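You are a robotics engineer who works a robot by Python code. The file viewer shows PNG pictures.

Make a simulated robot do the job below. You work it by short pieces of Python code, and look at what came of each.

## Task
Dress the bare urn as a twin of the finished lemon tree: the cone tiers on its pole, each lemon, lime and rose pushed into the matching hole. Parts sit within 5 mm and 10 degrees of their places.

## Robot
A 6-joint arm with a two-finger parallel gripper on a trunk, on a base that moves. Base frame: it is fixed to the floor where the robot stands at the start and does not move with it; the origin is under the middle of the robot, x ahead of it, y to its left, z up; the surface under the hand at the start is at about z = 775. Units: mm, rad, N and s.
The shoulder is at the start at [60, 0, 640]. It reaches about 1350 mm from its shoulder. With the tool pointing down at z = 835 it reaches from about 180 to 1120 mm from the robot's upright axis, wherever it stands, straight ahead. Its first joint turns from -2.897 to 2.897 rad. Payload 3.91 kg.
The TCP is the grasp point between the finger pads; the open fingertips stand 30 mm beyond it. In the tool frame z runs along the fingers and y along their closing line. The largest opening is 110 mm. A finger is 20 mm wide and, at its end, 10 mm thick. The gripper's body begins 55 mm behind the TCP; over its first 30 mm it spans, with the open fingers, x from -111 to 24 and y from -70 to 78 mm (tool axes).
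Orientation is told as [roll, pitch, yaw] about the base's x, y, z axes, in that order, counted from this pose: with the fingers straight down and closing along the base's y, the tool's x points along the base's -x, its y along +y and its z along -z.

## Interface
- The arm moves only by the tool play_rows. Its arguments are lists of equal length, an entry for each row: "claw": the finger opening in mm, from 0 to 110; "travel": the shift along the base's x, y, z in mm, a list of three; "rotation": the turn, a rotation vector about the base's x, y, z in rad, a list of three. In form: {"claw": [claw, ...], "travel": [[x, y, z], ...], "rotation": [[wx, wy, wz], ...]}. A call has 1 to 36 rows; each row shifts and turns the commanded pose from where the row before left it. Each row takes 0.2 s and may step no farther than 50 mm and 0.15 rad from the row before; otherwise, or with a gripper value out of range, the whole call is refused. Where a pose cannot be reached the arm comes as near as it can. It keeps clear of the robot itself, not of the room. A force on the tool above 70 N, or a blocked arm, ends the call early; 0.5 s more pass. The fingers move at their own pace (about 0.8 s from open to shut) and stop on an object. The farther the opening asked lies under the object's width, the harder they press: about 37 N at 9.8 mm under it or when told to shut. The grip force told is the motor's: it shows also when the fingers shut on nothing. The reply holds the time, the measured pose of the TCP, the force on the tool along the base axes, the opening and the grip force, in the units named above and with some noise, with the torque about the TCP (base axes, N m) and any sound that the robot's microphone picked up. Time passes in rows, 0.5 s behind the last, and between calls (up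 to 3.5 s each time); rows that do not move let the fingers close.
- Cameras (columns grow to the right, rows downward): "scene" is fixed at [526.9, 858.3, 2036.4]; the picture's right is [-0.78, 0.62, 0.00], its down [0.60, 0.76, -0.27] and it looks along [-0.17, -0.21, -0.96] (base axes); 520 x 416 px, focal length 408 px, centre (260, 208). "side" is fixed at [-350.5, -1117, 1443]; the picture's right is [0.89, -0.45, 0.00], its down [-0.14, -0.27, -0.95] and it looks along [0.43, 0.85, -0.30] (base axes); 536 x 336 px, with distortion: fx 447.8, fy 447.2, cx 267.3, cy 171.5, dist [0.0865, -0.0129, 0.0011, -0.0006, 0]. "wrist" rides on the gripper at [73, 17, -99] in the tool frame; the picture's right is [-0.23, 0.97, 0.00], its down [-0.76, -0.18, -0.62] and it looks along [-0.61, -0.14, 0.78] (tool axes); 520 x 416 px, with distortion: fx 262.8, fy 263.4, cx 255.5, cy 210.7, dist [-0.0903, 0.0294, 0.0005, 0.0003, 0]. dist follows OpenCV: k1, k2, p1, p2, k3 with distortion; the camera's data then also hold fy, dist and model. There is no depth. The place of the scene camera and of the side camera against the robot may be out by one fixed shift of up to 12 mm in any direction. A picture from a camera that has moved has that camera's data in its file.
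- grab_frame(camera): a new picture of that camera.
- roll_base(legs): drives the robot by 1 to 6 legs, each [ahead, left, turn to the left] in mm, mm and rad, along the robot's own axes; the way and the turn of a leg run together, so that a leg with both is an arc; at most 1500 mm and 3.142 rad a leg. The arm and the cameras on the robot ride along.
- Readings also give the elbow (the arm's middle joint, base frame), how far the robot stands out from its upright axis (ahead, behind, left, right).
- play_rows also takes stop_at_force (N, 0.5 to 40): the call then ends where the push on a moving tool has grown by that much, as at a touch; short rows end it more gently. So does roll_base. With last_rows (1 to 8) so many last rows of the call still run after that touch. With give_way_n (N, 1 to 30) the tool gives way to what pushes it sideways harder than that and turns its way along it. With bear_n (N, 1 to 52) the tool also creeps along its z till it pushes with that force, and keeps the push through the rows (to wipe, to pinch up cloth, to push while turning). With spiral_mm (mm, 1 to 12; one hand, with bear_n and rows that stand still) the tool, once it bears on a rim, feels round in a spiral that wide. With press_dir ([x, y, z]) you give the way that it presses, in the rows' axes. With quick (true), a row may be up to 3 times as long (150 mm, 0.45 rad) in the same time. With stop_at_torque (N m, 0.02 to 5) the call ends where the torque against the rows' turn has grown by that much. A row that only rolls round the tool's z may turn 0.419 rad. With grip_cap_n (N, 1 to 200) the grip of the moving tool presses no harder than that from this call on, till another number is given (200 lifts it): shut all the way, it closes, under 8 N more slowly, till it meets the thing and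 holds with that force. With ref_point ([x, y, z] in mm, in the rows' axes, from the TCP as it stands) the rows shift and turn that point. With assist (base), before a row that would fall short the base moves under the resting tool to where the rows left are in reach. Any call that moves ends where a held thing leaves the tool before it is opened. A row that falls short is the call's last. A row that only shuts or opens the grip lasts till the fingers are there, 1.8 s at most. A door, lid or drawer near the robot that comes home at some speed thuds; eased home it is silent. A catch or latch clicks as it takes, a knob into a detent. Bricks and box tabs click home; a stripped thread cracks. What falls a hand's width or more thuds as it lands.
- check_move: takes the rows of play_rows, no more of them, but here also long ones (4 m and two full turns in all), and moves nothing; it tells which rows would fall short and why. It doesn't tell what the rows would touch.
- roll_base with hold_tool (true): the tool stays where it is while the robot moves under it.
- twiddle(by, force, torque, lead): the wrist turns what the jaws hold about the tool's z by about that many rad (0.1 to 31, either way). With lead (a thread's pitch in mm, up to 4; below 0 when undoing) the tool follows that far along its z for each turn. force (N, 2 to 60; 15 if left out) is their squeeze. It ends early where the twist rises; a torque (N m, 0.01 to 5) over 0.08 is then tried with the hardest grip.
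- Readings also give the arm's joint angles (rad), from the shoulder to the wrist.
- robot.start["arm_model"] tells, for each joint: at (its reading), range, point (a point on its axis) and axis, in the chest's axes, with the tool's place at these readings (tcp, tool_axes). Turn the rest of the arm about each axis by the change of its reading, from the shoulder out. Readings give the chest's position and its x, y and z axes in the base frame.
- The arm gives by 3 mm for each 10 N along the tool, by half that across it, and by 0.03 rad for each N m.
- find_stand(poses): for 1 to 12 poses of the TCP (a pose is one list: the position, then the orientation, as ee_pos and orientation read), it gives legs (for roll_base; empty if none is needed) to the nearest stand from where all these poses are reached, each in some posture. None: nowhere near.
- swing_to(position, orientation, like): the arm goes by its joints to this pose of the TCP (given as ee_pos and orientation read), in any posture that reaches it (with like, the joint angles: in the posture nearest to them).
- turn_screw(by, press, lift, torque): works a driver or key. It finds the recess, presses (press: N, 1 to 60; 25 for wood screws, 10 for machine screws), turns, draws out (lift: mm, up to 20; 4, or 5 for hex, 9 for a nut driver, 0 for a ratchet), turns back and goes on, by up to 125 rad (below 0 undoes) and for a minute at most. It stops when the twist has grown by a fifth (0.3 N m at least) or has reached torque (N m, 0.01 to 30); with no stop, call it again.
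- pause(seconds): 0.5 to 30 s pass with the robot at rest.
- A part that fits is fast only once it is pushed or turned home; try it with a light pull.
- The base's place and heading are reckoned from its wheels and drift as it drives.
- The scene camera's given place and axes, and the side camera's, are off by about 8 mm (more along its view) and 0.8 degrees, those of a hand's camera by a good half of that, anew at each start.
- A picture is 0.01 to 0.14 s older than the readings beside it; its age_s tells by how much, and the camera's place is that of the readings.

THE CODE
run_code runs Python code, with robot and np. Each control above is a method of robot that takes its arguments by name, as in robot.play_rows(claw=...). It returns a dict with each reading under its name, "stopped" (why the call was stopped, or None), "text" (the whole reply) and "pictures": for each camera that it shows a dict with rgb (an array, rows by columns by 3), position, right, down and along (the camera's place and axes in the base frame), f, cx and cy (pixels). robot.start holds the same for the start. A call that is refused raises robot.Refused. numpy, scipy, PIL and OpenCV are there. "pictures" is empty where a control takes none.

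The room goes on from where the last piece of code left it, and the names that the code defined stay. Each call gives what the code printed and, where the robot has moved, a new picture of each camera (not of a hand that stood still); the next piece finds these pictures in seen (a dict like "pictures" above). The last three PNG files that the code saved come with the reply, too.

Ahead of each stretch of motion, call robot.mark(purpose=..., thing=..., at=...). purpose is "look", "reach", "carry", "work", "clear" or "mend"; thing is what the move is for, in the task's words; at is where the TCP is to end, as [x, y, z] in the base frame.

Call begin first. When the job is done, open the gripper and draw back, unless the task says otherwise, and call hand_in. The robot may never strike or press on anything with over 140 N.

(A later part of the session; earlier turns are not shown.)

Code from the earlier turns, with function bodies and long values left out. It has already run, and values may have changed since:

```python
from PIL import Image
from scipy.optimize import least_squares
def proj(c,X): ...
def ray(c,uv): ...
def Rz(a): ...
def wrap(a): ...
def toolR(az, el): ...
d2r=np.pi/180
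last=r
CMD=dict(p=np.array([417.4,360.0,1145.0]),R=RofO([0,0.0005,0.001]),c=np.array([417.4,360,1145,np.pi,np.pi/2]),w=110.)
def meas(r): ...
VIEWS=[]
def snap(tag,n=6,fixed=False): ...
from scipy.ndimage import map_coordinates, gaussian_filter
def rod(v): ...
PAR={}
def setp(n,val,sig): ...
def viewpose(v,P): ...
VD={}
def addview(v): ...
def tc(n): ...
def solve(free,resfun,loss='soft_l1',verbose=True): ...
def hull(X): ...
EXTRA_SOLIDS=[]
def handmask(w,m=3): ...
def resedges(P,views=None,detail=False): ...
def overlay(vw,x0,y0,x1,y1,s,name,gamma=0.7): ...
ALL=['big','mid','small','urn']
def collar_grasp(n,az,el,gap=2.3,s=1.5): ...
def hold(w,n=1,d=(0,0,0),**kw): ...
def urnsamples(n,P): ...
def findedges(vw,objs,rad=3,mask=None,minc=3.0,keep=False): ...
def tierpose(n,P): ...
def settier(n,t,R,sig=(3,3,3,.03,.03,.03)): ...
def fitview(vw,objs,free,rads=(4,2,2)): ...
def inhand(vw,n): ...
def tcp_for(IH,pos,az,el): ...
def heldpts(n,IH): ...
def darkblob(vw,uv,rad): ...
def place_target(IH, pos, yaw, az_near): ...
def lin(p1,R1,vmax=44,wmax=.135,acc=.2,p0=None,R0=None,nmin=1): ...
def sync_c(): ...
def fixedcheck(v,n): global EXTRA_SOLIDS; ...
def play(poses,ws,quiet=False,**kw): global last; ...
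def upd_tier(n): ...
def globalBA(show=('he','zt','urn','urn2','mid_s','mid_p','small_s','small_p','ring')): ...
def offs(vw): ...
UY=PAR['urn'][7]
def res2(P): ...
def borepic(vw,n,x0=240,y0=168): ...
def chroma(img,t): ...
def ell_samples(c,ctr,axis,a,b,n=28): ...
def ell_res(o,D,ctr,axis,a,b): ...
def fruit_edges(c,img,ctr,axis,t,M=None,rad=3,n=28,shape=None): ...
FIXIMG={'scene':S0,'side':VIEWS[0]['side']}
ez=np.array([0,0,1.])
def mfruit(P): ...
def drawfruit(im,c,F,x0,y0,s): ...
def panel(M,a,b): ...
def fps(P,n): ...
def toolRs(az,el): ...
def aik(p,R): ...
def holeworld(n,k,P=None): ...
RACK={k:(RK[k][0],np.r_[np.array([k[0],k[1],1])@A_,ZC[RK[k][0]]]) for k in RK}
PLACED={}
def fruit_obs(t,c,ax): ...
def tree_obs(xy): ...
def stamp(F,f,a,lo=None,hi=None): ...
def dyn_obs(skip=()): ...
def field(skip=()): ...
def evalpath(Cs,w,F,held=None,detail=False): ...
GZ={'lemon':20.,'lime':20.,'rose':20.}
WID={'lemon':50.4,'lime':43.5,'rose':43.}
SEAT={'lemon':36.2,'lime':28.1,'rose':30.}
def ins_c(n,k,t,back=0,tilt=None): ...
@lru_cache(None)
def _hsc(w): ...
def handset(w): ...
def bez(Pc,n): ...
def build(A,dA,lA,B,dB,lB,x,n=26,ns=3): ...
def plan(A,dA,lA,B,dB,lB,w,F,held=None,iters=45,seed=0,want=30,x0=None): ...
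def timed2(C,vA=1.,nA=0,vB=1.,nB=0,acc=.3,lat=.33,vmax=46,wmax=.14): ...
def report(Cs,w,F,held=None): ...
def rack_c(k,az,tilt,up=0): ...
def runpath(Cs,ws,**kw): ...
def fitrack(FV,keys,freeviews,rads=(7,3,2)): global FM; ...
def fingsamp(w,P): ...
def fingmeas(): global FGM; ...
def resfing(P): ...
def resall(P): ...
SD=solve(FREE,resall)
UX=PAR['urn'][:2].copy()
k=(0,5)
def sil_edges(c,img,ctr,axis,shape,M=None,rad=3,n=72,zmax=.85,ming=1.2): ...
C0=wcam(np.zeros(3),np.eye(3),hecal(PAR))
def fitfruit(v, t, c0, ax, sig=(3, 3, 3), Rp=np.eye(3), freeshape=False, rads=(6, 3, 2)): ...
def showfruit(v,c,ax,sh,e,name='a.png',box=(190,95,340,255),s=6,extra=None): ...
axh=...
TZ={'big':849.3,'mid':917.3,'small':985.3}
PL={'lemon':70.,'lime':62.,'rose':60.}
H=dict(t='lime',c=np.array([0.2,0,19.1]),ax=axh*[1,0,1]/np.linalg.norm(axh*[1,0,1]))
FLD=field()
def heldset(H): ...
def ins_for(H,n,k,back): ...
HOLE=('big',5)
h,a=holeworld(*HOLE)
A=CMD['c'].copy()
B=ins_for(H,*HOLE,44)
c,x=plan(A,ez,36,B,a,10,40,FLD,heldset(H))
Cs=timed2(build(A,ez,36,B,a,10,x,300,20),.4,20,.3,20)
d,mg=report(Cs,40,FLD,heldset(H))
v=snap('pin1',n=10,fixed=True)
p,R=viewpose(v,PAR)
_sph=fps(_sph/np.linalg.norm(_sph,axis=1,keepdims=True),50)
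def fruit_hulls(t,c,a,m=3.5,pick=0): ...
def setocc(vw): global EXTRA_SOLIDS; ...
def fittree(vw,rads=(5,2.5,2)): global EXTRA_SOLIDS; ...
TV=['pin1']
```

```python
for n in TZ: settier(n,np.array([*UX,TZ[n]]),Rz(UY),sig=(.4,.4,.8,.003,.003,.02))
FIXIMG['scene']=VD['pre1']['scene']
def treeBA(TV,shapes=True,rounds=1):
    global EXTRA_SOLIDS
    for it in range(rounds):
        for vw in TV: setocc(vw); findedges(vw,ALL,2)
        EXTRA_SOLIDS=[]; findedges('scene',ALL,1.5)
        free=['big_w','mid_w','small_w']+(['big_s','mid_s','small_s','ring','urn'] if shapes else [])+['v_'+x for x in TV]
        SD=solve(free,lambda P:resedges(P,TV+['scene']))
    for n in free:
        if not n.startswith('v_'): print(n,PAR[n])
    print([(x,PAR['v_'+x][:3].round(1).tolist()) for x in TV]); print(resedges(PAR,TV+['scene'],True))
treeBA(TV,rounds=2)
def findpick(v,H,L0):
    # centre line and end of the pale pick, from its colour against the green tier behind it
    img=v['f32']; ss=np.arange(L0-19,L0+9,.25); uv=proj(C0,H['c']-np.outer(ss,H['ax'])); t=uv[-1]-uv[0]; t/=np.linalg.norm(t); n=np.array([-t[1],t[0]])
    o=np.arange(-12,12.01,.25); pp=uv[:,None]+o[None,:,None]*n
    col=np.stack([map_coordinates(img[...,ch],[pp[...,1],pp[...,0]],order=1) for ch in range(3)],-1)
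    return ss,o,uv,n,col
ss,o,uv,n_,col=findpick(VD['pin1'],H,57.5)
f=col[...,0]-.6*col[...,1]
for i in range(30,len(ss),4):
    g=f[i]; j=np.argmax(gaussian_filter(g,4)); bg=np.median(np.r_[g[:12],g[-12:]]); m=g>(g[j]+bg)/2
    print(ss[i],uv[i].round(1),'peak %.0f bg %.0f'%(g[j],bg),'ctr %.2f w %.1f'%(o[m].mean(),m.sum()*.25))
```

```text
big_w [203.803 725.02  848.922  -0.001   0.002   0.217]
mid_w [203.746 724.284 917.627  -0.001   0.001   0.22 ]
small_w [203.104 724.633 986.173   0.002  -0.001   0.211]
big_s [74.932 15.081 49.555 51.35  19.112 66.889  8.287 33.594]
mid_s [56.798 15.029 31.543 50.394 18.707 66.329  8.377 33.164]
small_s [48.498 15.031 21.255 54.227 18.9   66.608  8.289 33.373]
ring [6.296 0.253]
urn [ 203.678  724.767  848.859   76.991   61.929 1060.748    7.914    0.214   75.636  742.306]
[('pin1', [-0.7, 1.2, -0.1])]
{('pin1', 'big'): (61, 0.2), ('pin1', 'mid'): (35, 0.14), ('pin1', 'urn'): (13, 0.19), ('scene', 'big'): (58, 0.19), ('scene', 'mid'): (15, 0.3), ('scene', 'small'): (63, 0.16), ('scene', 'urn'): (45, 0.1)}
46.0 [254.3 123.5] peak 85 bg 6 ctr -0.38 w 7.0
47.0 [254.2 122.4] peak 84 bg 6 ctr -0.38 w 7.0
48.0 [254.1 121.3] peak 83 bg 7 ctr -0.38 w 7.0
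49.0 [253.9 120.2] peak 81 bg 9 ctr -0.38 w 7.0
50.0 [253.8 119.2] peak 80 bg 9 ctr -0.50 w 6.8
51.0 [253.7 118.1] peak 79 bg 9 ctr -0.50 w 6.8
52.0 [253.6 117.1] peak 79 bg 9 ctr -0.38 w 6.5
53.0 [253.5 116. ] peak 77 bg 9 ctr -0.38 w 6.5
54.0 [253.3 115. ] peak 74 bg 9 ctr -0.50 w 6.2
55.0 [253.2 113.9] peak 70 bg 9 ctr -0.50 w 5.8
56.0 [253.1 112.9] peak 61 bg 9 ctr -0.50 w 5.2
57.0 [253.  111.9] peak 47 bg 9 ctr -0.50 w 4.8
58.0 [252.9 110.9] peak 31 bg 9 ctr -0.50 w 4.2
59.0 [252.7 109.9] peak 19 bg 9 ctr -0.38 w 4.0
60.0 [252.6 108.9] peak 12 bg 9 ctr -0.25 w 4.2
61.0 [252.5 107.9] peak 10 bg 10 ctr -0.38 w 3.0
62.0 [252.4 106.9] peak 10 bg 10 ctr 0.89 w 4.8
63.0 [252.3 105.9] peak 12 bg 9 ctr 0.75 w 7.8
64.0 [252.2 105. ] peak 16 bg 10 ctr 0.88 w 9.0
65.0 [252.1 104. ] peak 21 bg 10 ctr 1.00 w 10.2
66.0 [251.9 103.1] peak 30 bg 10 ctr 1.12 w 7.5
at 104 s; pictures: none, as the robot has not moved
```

```python
LT={'lime':57.3,'lemon':65.3,'rose':58.}
def tippixel(v,H,verbose=False):
    L0=LT[H['t']]; ss,o,uv,n,col=findpick(v,H,L0); f=gaussian_filter(col[...,0]-.6*col[...,1],(1,1))
    # follow the ridge from the fruit outward
    ker=np.where(np.abs(o)<=2.5,1.,0); ker=ker/ker.sum(); k2=((np.abs(o)>5)&(np.abs(o)<7.5))*1.; k2/=k2.sum()
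    rid=np.array([np.convolve(g,ker-k2,'same') for g in np.pad(f,((0,0),(32,32)),mode='edge')])[:,32:-32]
    best=None
    for a in np.arange(-8,8.01,.25):
        for b in(-.1,-.05,0,.05,.1):
            sel=(ss>L0-13)&(ss<L0-4); j=((a+b*(ss[sel]-L0)+12)*4).round().astype(int); sc=rid[np.where(sel)[0],j].mean()
            if best is None or sc>best[0]: best=(sc,a,b)
    sc,a,b=best; j=((a+b*(ss-L0)+12)*4).round().astype(int).clip(0,len(o)-1); line=f[np.arange(len(ss)),j]; rl=rid[np.arange(len(ss)),j]
    i0=np.searchsorted(ss,L0-9); g=-gaussian_filter(line,3,order=1,mode='nearest'); g[:i0]=0
    g2=g*(gaussian_filter(np.roll(rl,10),4)>.4*sc); i=int(np.argmax(g2)); i=min(i,len(ss)-2)
    s=ss[i]; sel=[m for m in range(max(0,i-32),i-8)]; cs=[]
    for m in sel:
        w=np.clip(f[m]-np.median(np.r_[f[m,max(0,j[m]-30):max(1,j[m]-20)],f[m,j[m]+20:j[m]+30]])-.3*sc,0,None)*(np.abs(o-o[j[m]])<5); cs.append((w*o).sum()/max(w.sum(),1e-6))
    off=np.mean(cs)*(s/ss[sel].mean())
    return uv[i]+n*off,s,off,sc
def tip3d(H,px,L=None):
    L=L or LT[H['t']]; d=ray(C0,px)[0]; o=C0['position']-H['c']; b=o@d; disc=b*b-(o@o-L*L); return C0['position']+d*(-b+np.sqrt(max(disc,0)))
px,s,off,sc=tippixel(VD['pin1'],H); tip=tip3d(H,px); print(px,s,off,sc,tip)
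def align(vw,H,tip,HOLE,gain_rot=1.0):
    # shift of the command that brings the tip on the hole's axis, and a turn about the tip that lines the pick up
    p,R=viewpose(VD[vw],PAR); h,a=holeworld(*HOLE) if HOLE[0]!='top' else (np.r_[PAR['urn'][:2],PAR['urn'][5]],ez)
    T_=p+R@tip; axw=R@(H['c']-tip); axw/=np.linalg.norm(axw); e=T_-h; dist=e@a; lat=e-dist*a; w=np.cross(axw,a)*gain_rot
    side=R[:,1]; print('tip before the mouth %.1f, off sideways %.2f, off up/down %.2f, angle %.1f deg'%(dist,lat@side,lat@np.cross(a,side)*np.sign(np.cross(a,side)[2] or 1),np.degrees(np.linalg.norm(w))))
    R1=rod(w)@CMD['R']; p1=CMD['p']-lat-(R1@tip-CMD['R']@tip)
    return p1,R1,a,dist
p1,R1,a,dist_=align('pin1',H,tip,HOLE)
depth=LT['lime']-.5-SEAT['lime']
def pushrows(p1,R1,a,dist,depth,over=3):
    S=np.r_[np.linspace(0,dist-2,max(2,int(np.ceil((dist-2)/5)))+1)[1:],np.linspace(dist-2,dist+depth+over,int(np.ceil((depth+over+2)/4.5))+1)[1:]]
    return [(p1-a*s,R1) for s in S]
robot.mark(purpose='work',thing='lime',at=[float(x) for x in p1-a*(dist_+depth)])
r=play(pushrows(p1,R1,a,dist_,depth),30,stop_at_force=8); sync_c()
def after(tag,H,HOLE):
    v=snap(tag,n=6); addview(v); v['H']=dict(H); v['placed']=list(PLACED.values()); fittree(tag)
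    p,R=viewpose(v,PAR); h,a=holeworld(*HOLE) if HOLE[0]!='top' else (np.r_[PAR['urn'][:2],PAR['urn'][5]],ez); e=p+R@H['c']-h; lat=e-(e@a)*a
    print('centre from mouth %.1f (seat %.1f), sideways %.2f, up %.2f'%(e@a,SEAT[H['t']],lat@R[:,1],lat@R[:,0]),'force along axis %.1f'%(np.array(last['ft_force'])@a))
    return v,e@a
v,dd=after('in1',H,HOLE)
p,R=viewpose(v,PAR)
showfruit(v,H['c'],H['ax'],PAR['lime_s'],None,box=(200,70,330,250),extra=[H['c']+H['ax']*26.5,R.T@(h-p)])
```

```text
[252.457 111.66 ] 57.3 -0.48560059885476614 64.49290346774926 [21.602 -0.311 72.252]
tip before the mouth 15.9, off sideways -0.87, off up/down -0.29, angle 0.4 deg
STOP: stopped in row 11: the force on the tool changed by as much as was asked; the commanded pose now lies on the row's line, as far along as the tool got
t 106.9 pos [153.8 643.8 916. ] d [ 1.5 -0.3  0.7] drot [1. 2. 2.] F [-2.7, 1.6, 1.4] M [0.01, -0.02, 0.02] open 38.6 19.6 ["stopped in row 11: the force on the tool changed by as much as was asked; the commanded pose now lies on the row's line, as far along as the tool got"]
fit {'big': (36, 0.38), 'mid': (46, 0.34), 'small': (2, 0.02), 'urn': (4, 0.16)} [ 0.   0.1 -0.4] [0.9 0.4 2.1]
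centre from mouth 28.7 (seat 28.1), sideways 0.74, up 0.48 force along axis 0.9
at 107 s; pictures: scene, wrist, side, a.png
```

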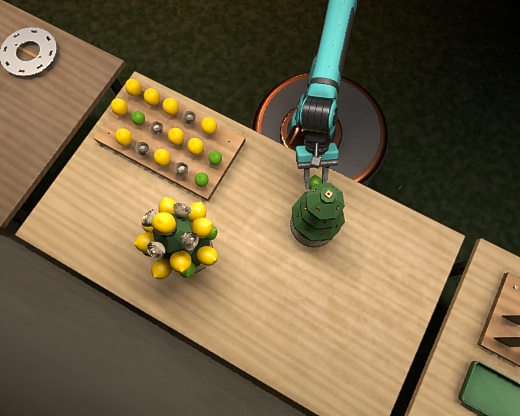

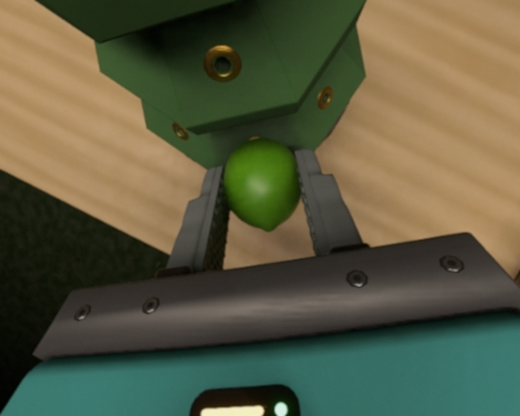

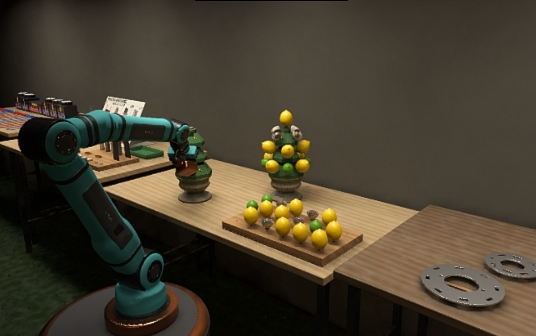

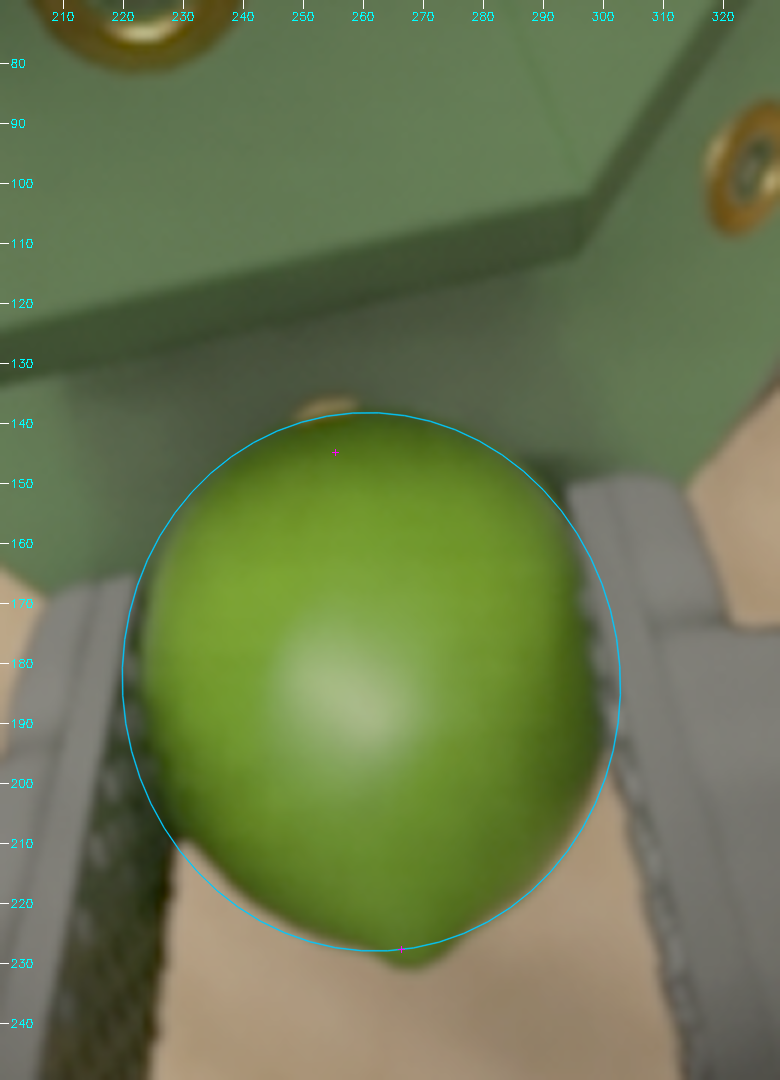

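```python
p=CMD['p'].copy(); R=CMD['R'].copy(); m0=meas(last)[0]
side=R[:,1]*(-.4)
r=play([(p+side-a*s,R) for s in(1.5,3.2,3.2,3.2,3.2)],30); print(r['text'].split('\n')[3:6]); F=np.array(r['mean force']); print('push',F@a,'moved',(meas(r)[0]-m0)@a)
v,dd=after('in1b',H,HOLE)
r=play([(p+side-a*s,R) for s in(1,-1.5,-1.5,-1.5,-1.5)],30); F=np.array(r['mean force']); print('pull',F@a,F,'moved',(meas(r)[0]-m0)@a); sync_c()
v,dd=after('in1c',H,HOLE)
```

```text
t 107.9 pos [153.8 644.  916. ] d [ 0.4 -2.6  2.5] drot [-3.  2. -3.] F [-4.1, -7.4, 5.5] M [-0.11, 0.02, -0.06] open 38.6 19.6 ['mean force: [-3.49, -6.63, 5.52]']
['ft_force: [-4.1, -7.4, 5.5]', 'mean force: [-3.49, -6.63, 5.52]', 'moment: [-0.11, 0.02, -0.06]']
push 9.28286827866327 moved -0.13800137469682383
fit {'big': (35, 0.32), 'mid': (45, 0.36), 'small': (2, 0.01), 'urn': (4, 0.24)} [-0.   0.1 -0.4] [1.5 0.8 2.8]
centre from mouth 28.7 (seat 28.1), sideways 0.66, up 0.55 force along axis 10.1
t 109.0 pos [152.6 642.5 914.2] d [ 1.2 -0.8 -2. ] drot [ 0. -1. -1.] F [2.7, 2.6, 0.2] M [0.04, -0.05, -0.03] open 38.6 20.0 ['mean force: [2.72, 1.43, 0.13]']
pull -2.1083040344857493 [2.72 1.43 0.13] moved 0.39008133495492137
fit {'big': (36, 0.34), 'mid': (44, 0.42), 'small': (2, 0.12), 'urn': (4, 0.34)} [ 1.   1.1 -0.1] [1.6 0.6 4.5]
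centre from mouth 28.9 (seat 28.1), sideways 0.56, up 0.33 force along axis -2.9
at 109 s; pictures: scene, wrist, side
```

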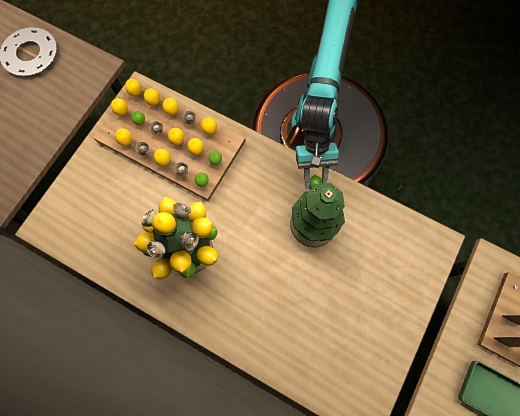

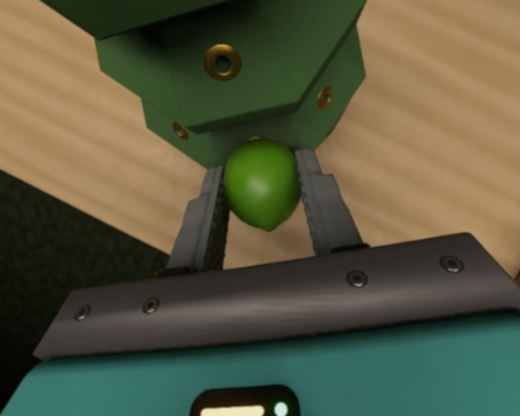

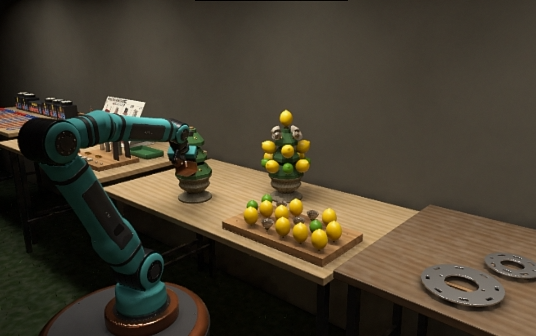

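```python
SEAT['lime']=28.4
def gethole(HOLE): return holeworld(*HOLE) if HOLE[0]!='top' else (np.r_[PAR['urn'][:2],PAR['urn'][5]],ez)
def setplaced(HOLE,t):
    h,a=gethole(HOLE); PLACED[HOLE]=(t,h+a*SEAT[t],a)
def nominalH(t,tilt): return dict(t=t,c=np.array([0,0,GZ[t]]),ax=np.array([-np.sin(tilt),0,-np.cos(tilt)]))
OPEN={'lemon':64,'lime':57,'rose':58}; REL={'lemon':59,'lime':51,'rose':52}; GRIP={'lemon':36,'lime':30,'rose':28}
PL.update(lemon=66.,lime=58.)
def plan_pick(key,HOLE,tilt,wrel,az=None,B2=None):
    t=RACK[key][0]; A=CMD['c'].copy(); dA=-CMD['R'][:,2]; F=field(); Fk=field([key]); Hn=nominalH(t,tilt); h,a=gethole(HOLE)
    if B2 is None: B2=ins_for(Hn,*HOLE,LT[t]-SEAT[t]+13)
    res=[]
    for azr in ([az] if az is not None else np.arange(-120,121,10)*d2r+B2[3]):
        B=rack_c(key,azr,tilt); d,q,mg=evalpath(np.array([B,B+[0,0,25,0,0]]),OPEN[t],Fk)
        if az is None and (d.min()<4 or mg.min()<.12): continue
        c1=plan(A,dA,30,B,ez,40,OPEN[t],Fk,iters=3)[0]; c2=plan(B,ez,32,B2,a,8,WID[t]-4,Fk,heldset(Hn),iters=3)[0]
        res.append((c1+c2+.5*max(0,10-d.min()),azr,d.min()))
    res.sort(); print('rack headings',[(round(x[1]/d2r),round(x[0],1),round(x[2])) for x in res[:4]]); azr=res[0][1]
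    B=rack_c(key,azr,tilt); B[:3]+=[.5,.3,1.0]
    c,x=plan(A,dA,30,B,ez,40,OPEN[t],Fk); Cs=timed2(build(A,dA,30,B,ez,40,x,300,20),.45,20,.5,20)
    ws=np.interp(np.arange(len(Cs)),[3,max(4,len(Cs)-7)],[wrel,OPEN[t]])
    d,mg=report(Cs,OPEN[t],Fk); d0=evalpath(Cs[:4],wrel,Fk)[0]; print('start with release opening',d0.round(1))
    return Cs,ws,np.r_[d0,d[4:]],mg
NS=[1]
def do_pick(key,tilt,Cs,ws,wrel,prev):
    global H
    t=RACK[key][0]; NS[0]+=1
    robot.mark(purpose='clear',thing=prev,at=[float(x) for x in Cs[3,:3]])
    hold(wrel,1,quiet=True)
    robot.mark(purpose='reach',thing=t,at=[float(x) for x in Cs[-1,:3]])
    r=runpath(Cs,ws); assert not r['stopped']
    return do_grip(key)
def do_grip(key):
    global H
    t=RACK[key][0]; v=snap('at%d'%NS[0],n=8); addview(v); p,R=v['tm']; axh=R.T@ez
    c,sh,n_,md,e=fitfruit(v,t,R.T@(RACK[key][1]-p),axh,sig=(3,3,.8),Rp=R.T,freeshape=True); print('in hand',c,'shape',sh,n_,round(md,2),'world',p+R@c,'vs',RACK[key][1].round(1))
    showfruit(v,c,axh,sh,e,name='c.png',box=(180,90,350,265),s=4,extra=[c+axh*(sh[1]+2.5)])
    if not(n_>=22 and abs(c[1])<4 and abs(c[0])<4.5 and abs(c[2]-GZ[t])<4): print('NOT CLOSED'); return False
    dc=c-[0,0,GZ[t]]; dc[[0,2]]*=np.abs(dc[[0,2]])>2
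    r=hold(GRIP[t],3,R@dc)
    ax=axh*[1,0,1]; H=dict(t=t,c=(c-dc)*[1,0,1],ax=ax/np.linalg.norm(ax),sh=sh); RACK.pop(key)
    return True
setplaced(HOLE,'lime')
HOLE=('big',6); key=(1,4); TILT=22*d2r
Cs,ws,d,mg=plan_pick(key,HOLE,TILT,REL['lime'])
print(np.c_[Cs[:,:3],Cs[:,3:]/d2r,ws].round())
if d[1:].min()>3 and mg.min()>.05: ok=do_pick(key,TILT,Cs,ws,REL['lime'],'lime')
```

```text
rack headings [(83, np.float64(37.9), 16), (73, np.float64(38.1), 20), (93, np.float64(38.1), 14), (63, np.float64(38.6), 13)]
rows 17 clear ['9fi', '13fi', '26fi', '40fi', '58fi', '78fo', '78fo', '78fo', '78fo', '78fo', '78fo', '66fi', '41fi', '24fi', '17fi', '16fi', '16fi'] margin 0.21 q6min 0.83 q7 2.70..1.87
start with release opening [ 3.4  8.  23.1 39. ]
[[149. 640. 923.  57.  57.  51.]
 [143. 631. 939.  57.  57.  51.]
 [139. 618. 957.  57.  57.  51.]
 [142. 596. 973.  58.  60.  51.]
 [155. 562. 984.  60.  64.  53.]
 [178. 522. 988.  63.  71.  55.]
 [203. 485. 986.  65.  77.  57.]
 [231. 448. 982.  68.  84.  58.]
 [259. 413. 974.  72.  91.  60.]
 [287. 379. 962.  75.  98.  62.]
 [314. 348. 944.  78. 104.  64.]
 [335. 324. 920.  81. 109.  64.]
 [346. 309. 893.  82. 111.  64.]
 [350. 305. 868.  83. 112.  64.]
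 [350. 305. 848.  83. 112.  64.]
 [350. 305. 834.  83. 112.  64.]
 [350. 305. 829.  83. 112.  64.]]
t 114.2 pos [350.9 304.7 829.2] d [ 1.1  0.1 -0.1] drot [-1.  6. -3.] F [-0.7, -0.5, -0.2] M [-0.03, 0.0, -0.03] open 64.6 0.1 []
in hand [-1.889  0.251 20.71 ] shape [26.094 32.368] 35 0.54 world [348.981 295.073 810.408] vs [348.3 296.9 809.8]
t 115.8 pos [350.2 304.1 828.5] d [ 0.2 -0.5 -0.8] drot [-3.  5. -4.] F [0.4, 0.1, -0.5] M [-0.01, -0.03, -0.01] open 48.7 18.5 []
at 116 s; pictures: scene, wrist, side, c.png
```

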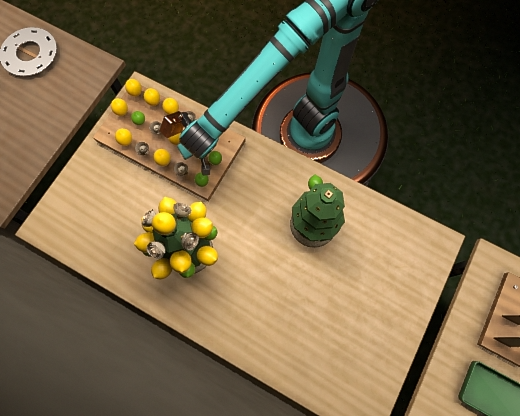

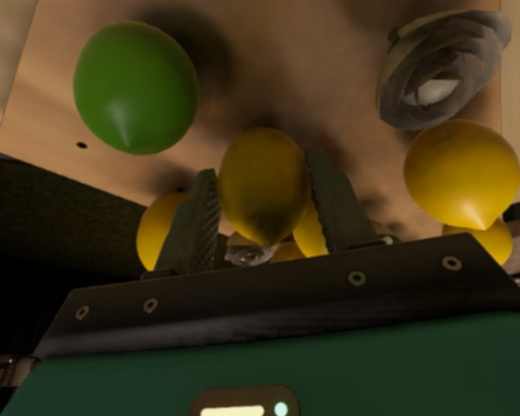

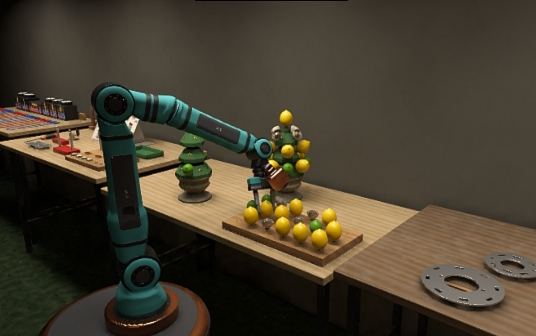

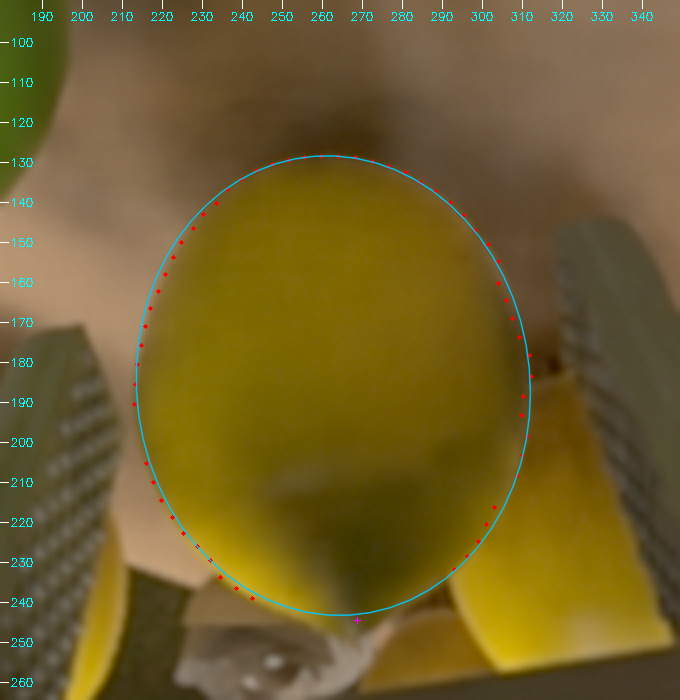

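```python
PAR['lemon_s']=np.array([26.,32.6]); PAR['lime_s']=np.array([21.7,24.4]); WID['lemon']=52; OPEN['lemon']=65; REL['lemon']=60
def do_carry(HOLE,stand=13,B=None):
    t=H['t']; F=field(); h,a=gethole(HOLE); A=CMD['c'].copy(); wg=last['opening']
    if B is None:
        B=ins_for(H,*HOLE,LT[t]-SEAT[t]+stand); B[3]=A[3]+wrap(B[3]-A[3])
    c,x=plan(A,ez,32,B,a,8,wg,F,heldset(H)); Cs=timed2(build(A,ez,32,B,a,8,x,300,20),.4,20,.3,20); d,mg=report(Cs,wg,F,heldset(H))
    # the whole push, checked beforehand
    S=np.linspace(0,LT[t]-SEAT[t]+stand,6); Cp=np.array([B-np.r_[a*s,0,0] for s in S]); dd,names,q,m2=evalpath(Cp,wg,F,None,True); d2=evalpath(Cp[-1:],REL[t],F)[0]
    print('push clearance',{str(nm):int(dd[:,names==nm].min()) for nm in set(names) if dd[:,names==nm].min()<30},'open',d2.round(1),'margin %.2f'%m2.min())
    assert mg.min()>.03 and d[3:].min()>2 and dd.min()>1.5
    robot.mark(purpose='carry',thing=t,at=[float(x) for x in Cp[-1,:3]])
    r=runpath(Cs,GRIP[t]); assert not r['stopped']
    return measure_tip(HOLE)
def squash_fit(v,H):
    # re-measure the held fruit from its outline (narrowed by the grip)
    t=H['t']; a_,b_=PAR[t+'_s']; M=handmask(v['open'],2); c=H['c'].copy(); ay=v['open']/2+.9; ax=H['ax']; e1=np.cross([0,1,0],ax)
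    for rad in(4,2.5):
        e=sil_edges(C0,v['f32'],c,ax,((a_+ay)/2,b_),M,rad+1,zmax=.8)
        if len(e)<10: return c,0,e
        D=ray(C0,e[:,:2])
        def f(x):
            Mi=np.outer(e1,e1)/(a_+x[4])+np.diag([0,1/x[3],0])+np.outer(ax,ax)/(b_+x[4]); oo=Mi@(C0['position']-x[:3]); dd=D@Mi; dd/=np.linalg.norm(dd,axis=1,keepdims=True)
            r=(np.linalg.norm(oo-(dd@oo)[:,None]*dd,axis=1)-1)*a_*1.9/e[:,2]; r=np.sign(r)*np.sqrt(np.log1p(r*r))
            return np.r_[r,(x[:3]-H['c'])/[.8,.5,.8],(x[3]-ay)/.7,x[4]/.35]
        o=least_squares(f,np.r_[c,ay,0]); c=o.x[:3]
    print('held centre',c.round(2),'was',H['c'].round(2),'ay %.1f grow %.2f'%tuple(o.x[3:]),len(e)); return c,len(e),e
def measure_tip(HOLE,tag=None):
    global tip,TAG
    t=H['t']; TAG=tag or 'pin%d'%NS[0]; v=snap(TAG,n=10); addview(v); v['H']=dict(H); v['placed']=list(PLACED.values()); n_,md=fittree(TAG); e=None
    if t!='rose':
        c,ne,e=squash_fit(v,H)
        if ne>=15: H['c']=c
    px,s,off,sc=tippixel(v,H); tip=tip3d(H,px); print('tip px',px.round(1),'s %.1f off %.1f score %.0f'%(s,off,sc))
    p,R=viewpose(v,PAR); h,a=gethole(HOLE)
    im=showfruit(v,H['c'],H['ax'],PAR.get(t+'_s',(20,20)),e,name=None,box=(195,55,335,260),s=5,extra=[tip,R.T@(h-p)]); im2=overlay(TAG,110,0,400,256,4,None)
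    Image.fromarray(np.hstack([im[:1024],im2[:1024]])).save('a.png')
    return align(TAG,H,tip,HOLE),(n_,md,s,sc)
(p1,R1,a,dist_),info=do_carry(HOLE)
```

```text
rows 15 clear ['-15he', '0he', '21he', '36he', '27he', '35he', '69he', '78fo', '78fo', '78fo', '71he', '43he', '23he', '10he', '5he'] margin 0.39 q6min 1.18 q7 1.86..1.46
push clearance {'finger': 8} open [4.4] margin 0.36
t 119.4 pos [232.8 592.9 946.8] d [-0.4  0.4  0.9] drot [-5.  1.  3.] F [0.6, 0.2, -1.2] M [0.02, -0.03, 0.0] open 48.7 17.2 []
fit {'big': (49, 0.31), 'mid': (33, 0.38), 'urn': (11, 0.24)} [ 1.4  0.5 -0.5] [ 2.1 -0.4  3.2]
held centre [-1.33  0.75 21.36] was [-1.89  0.   20.71] ay 25.1 grow -0.05 33
tip px [256.3 104.9] s 64.5 off 2.6 score 55
tip before the mouth 12.1, off sideways 2.49, off up/down -0.45, angle 1.4 deg
at 119 s; pictures: scene, wrist, side, a.png
```

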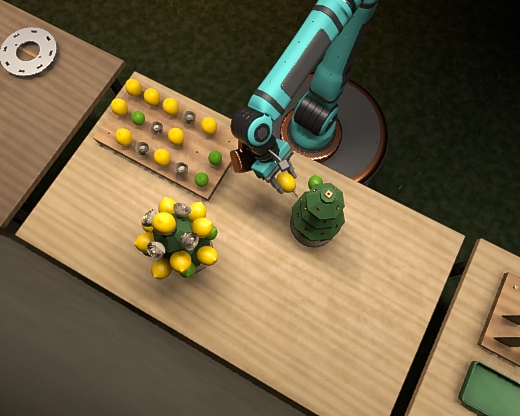

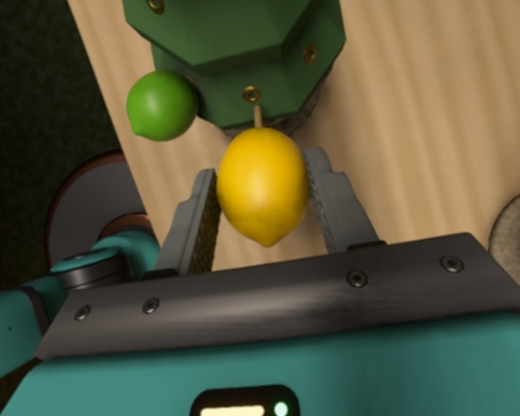

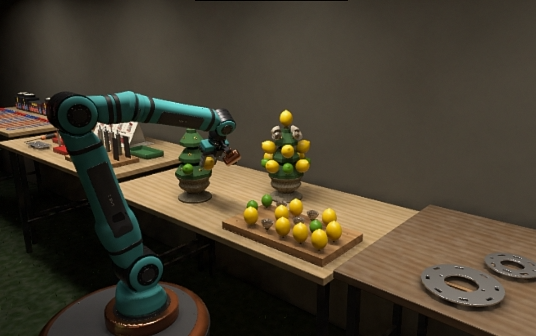

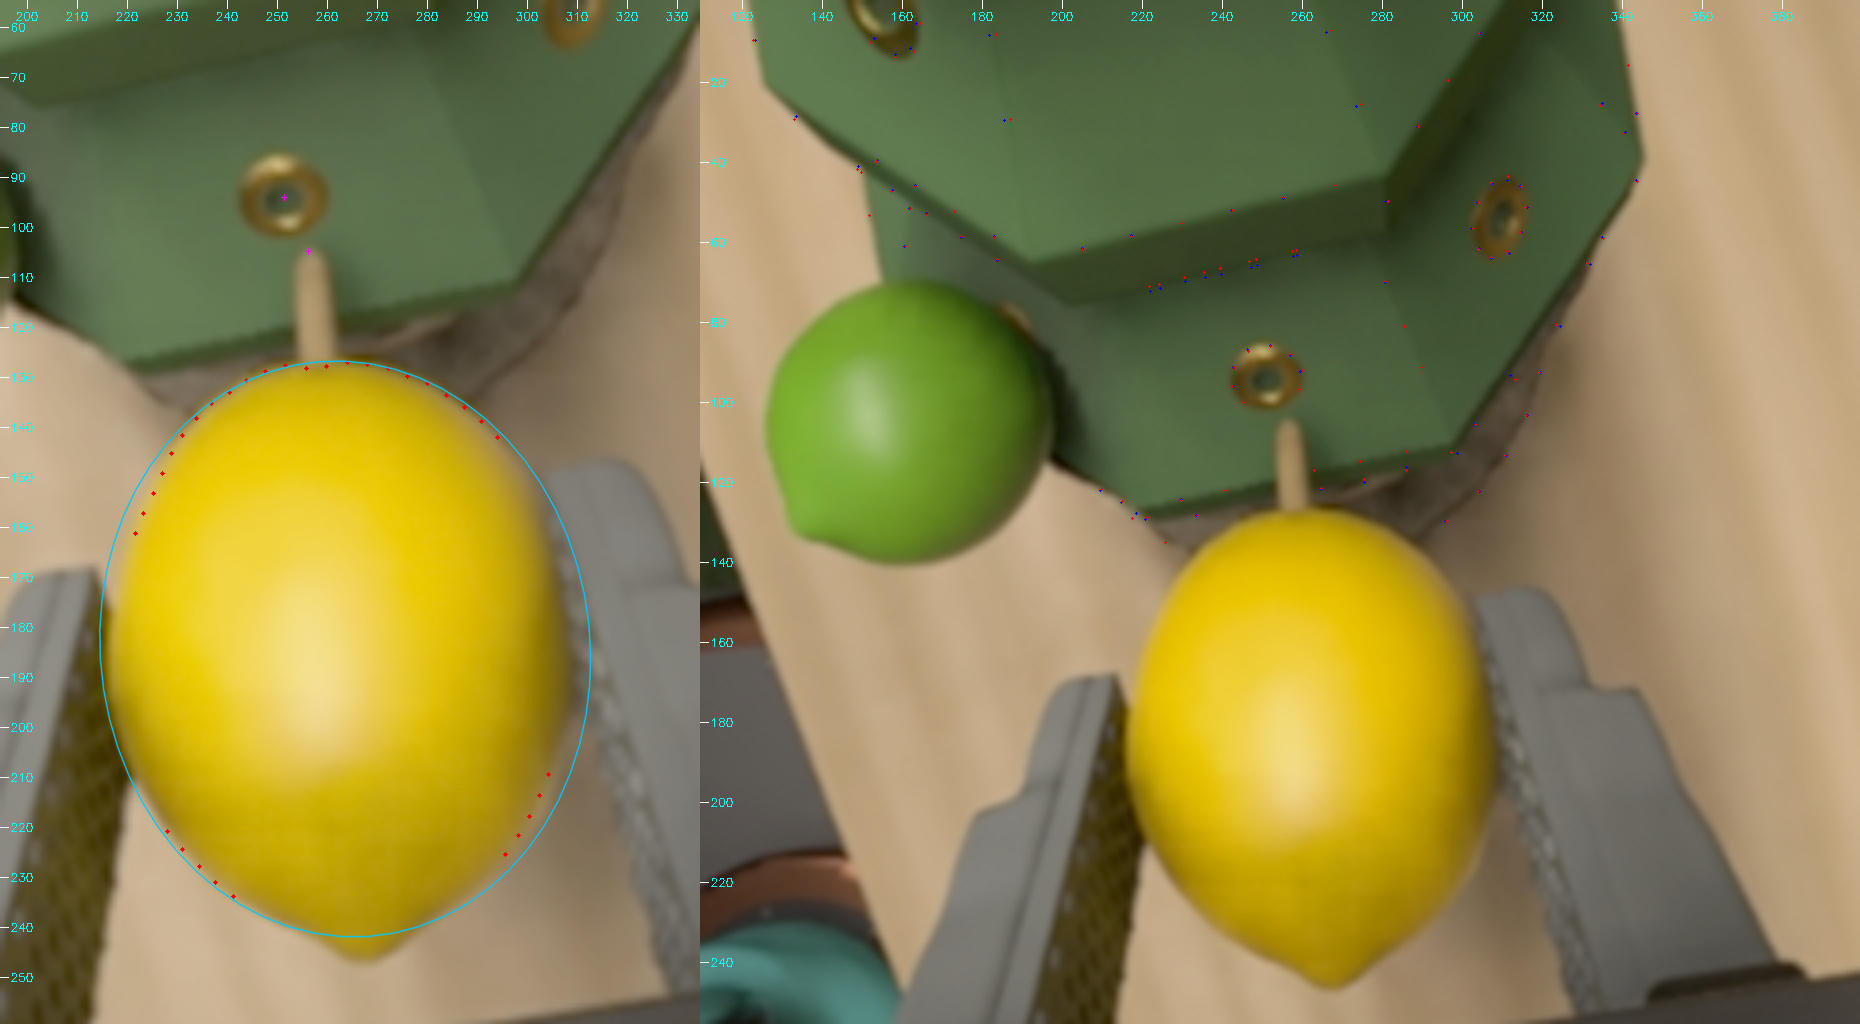

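```python
TV+=['in1','pin2']; treeBA(TV)
H['c'][1]=.3; px=proj(C0,tip)[0]; tip=tip3d(H,px)
def do_push(HOLE,force=8,over=3.5):
    t=H['t']; p1,R1,a,dist_=align(TAG,H,tip,HOLE); depth=LT[t]-.5-SEAT[t]
    ax=H['c']-tip; H['ax']=ax/np.linalg.norm(ax)
    robot.mark(purpose='work',thing=t,at=[float(x) for x in p1-a*(dist_+depth)])
    r=play(pushrows(p1,R1,a,dist_,depth,over),GRIP[t],stop_at_force=force); sync_c()
    v,dd=after('in%d_%d'%(NS[0],len(VIEWS)),H,HOLE); p,R=viewpose(v,PAR); h,a=gethole(HOLE)
    showfruit(v,H['c'],H['ax'],PAR.get(t+'_s',(20,20)),None,name='b.png',box=(150,55,380,260),s=3,extra=[R.T@(h-p)])
    return dd,bool(r['stopped'])
dd,st=do_push(HOLE)
```

```text
big_w [203.725 724.947 849.159  -0.002   0.003   0.214]
mid_w [203.694 724.361 917.422  -0.002   0.003   0.213]
small_w [203.083 724.606 986.019   0.002  -0.      0.206]
big_s [74.85  15.311 49.66  51.204 19.112 66.889  8.287 33.665]
mid_s [56.732 15.409 31.602 50.959 18.707 66.329  8.377 33.546]
small_s [48.508 15.018 21.246 54.213 18.9   66.614  8.289 33.373]
ring [6.224 0.205]
urn [ 203.734  724.751  848.821   77.042   61.929 1060.784    7.914    0.214   75.606  742.335]
[('pin1', [-0.9, 1.4, 0.2]), ('in1', [-0.2, 0.3, -0.2]), ('pin2', [1.1, 0.6, -0.3])]
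{('pin1', 'big'): (63, 0.22), ('pin1', 'mid'): (35, 0.21), ('pin1', 'urn'): (13, 0.19), ('in1', 'big'): (36, 0.33), ('in1', 'mid'): (46, 0.15), ('in1', 'small'): (2, 0.01), ('in1', 'urn'): (4, 0.16), ('pin2', 'big'): (49, 0.31), ('pin2', 'mid'): (33, 0.29), ('pin2', 'urn'): (11, 0.14), ('scene', 'big'): (53, 0.24), ('scene', 'mid'): (15, 0.39), ('scene', 'small'): (63, 0.2), ('scene', 'urn'): (45, 0.11)}
tip before the mouth 12.0, off sideways 2.54, off up/down -0.53, angle 1.7 deg
STOP: stopped in row 10: the force on the tool changed by as much as was asked; the commanded pose now lies on the row's line, as far along as the tool got
t 122.5 pos [226.4 626.  921.5] d [0.8 0.4 0.3] drot [-7.  8.  6.] F [-1.0, -3.1, 0.6] M [-0.09, 0.03, 0.05] open 48.6 17.9 ["stopped in row 10: the force on the tool changed by as much as was asked; the commanded pose now lies on the row's line, as far along as the tool got"]
fit {'big': (26, 0.33), 'mid': (52, 0.34), 'small': (4, 0.69), 'urn': (3, 0.59)} [0.8 0.4 0.9] [-0.2 -1.3  3.1]
centre from mouth 36.4 (seat 36.2), sideways 0.66, up 0.81 force along axis 2.6
at 122 s; pictures: scene, wrist, side, b.png
```

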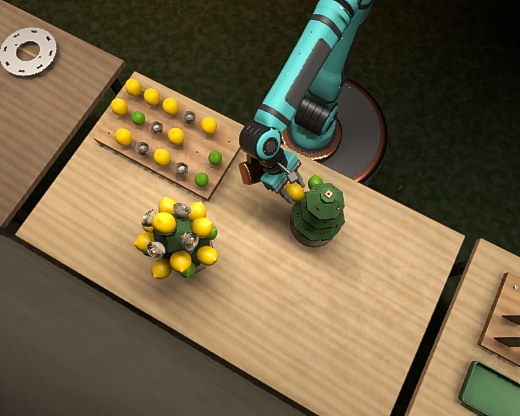

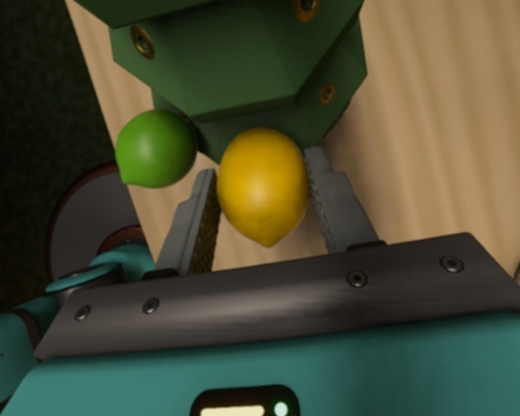

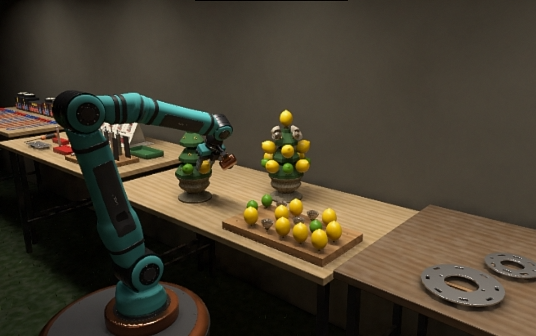

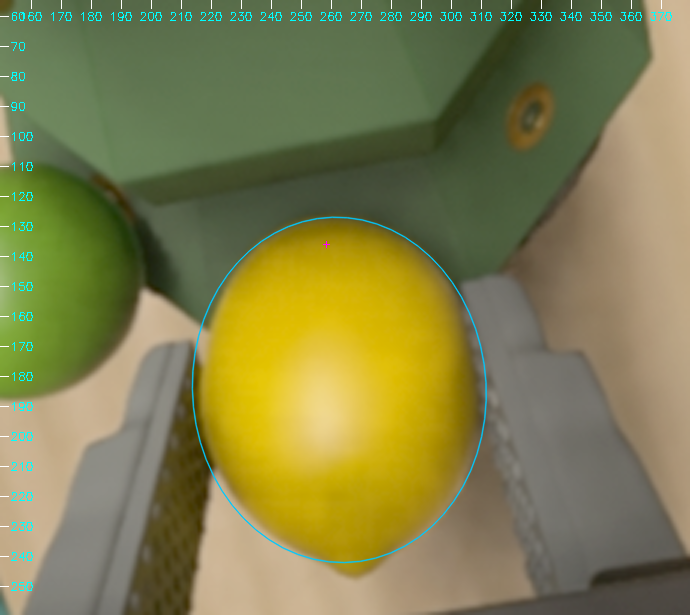

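```python
def fetch(key,nextHOLE,tilt,az=None):
    global HOLE,TILT,res
    prev=H['t']; setplaced(HOLE,prev)
    Cs,ws,d,mg=plan_pick(key,nextHOLE,tilt,REL[prev],az)
    if not(d[1:].min()>2.5 and mg.min()>.03): print('PATH NOT CLEAR'); return
    HOLE=nextHOLE; TILT=tilt
    if do_pick(key,tilt,Cs,ws,REL[prev],prev):
        assert last['finger_force']>10 and abs(last['opening']-WID[H['t']])<8
        res=do_carry(HOLE)
fetch((1,5),('big',7),22*d2r)
```

```text
rack headings [(147, np.float64(47.7), 22), (107, np.float64(48.7), 20), (157, np.float64(48.7), 22), (127, np.float64(48.8), 22)]
rows 17 clear ['2fi', '4fi', '18fi', '41fi', '65fi', '78fo', '78fo', '78fo', '78fo', '78fo', '78fo', '76fi', '52fi', '35fi', '26fi', '25fi', '22fi'] margin 0.21 q6min 0.81 q7 1.47..0.81
start with release opening [ 4.5  6.1 19.3 41.9]
t 127.9 pos [315.9 367.8 822.4] d [ 0.6 -0.6  0.4] drot [ 1. -2.  1.] F [0.0, -0.3, -0.2] M [0.0, 0.01, -0.01] open 57.8 0.0 []
in hand [ 1.179 -0.747 20.837] shape [22.626 23.846] 55 0.16 world [320.136 363.887 802.577] vs [321.1 364.1 802.5]
t 129.3 pos [315.6 367.6 822.3] d [ 0.7 -0.2  0.3] drot [ 1. -1.  1.] F [0.4, -0.9, 0.6] M [0.03, -0.04, 0.03] open 41.9 17.6 []
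rows 16 clear ['-15he', '0he', '21he', '48he', '77he', '78fo', '66bo', '62bo', '51he', '38he', '36he', '22he', '18bo', '9bo', '10he', '5he'] margin 0.22 q6min 0.83 q7 0.80..0.88
push clearance {'box': 17, 'finger': 6} open [2.9] margin 0.39
t 133.3 pos [314.4 653.6 939.4] d [-0.5 -0.2 -0.4] drot [-3. -4.  4.] F [-0.4, 0.3, -0.8] M [0.04, 0.01, 0.01] open 41.7 17.1 []
fit {'big': (50, 0.22), 'mid': (38, 0.3), 'urn': (12, 0.24)} [0.3 1.  0.2] [0.2 0.  0.8]
held centre [ 0.54  0.33 20.69] was [ 1.18  0.   20.84] ay 21.3 grow -0.05 31
tip px [252.2 109.9] s 57.5 off -1.1 score 50
tip before the mouth 12.7, off sideways 0.06, off up/down 0.19, angle 1.0 deg
at 133 s; pictures: scene, wrist, side, c.png, a.png
```

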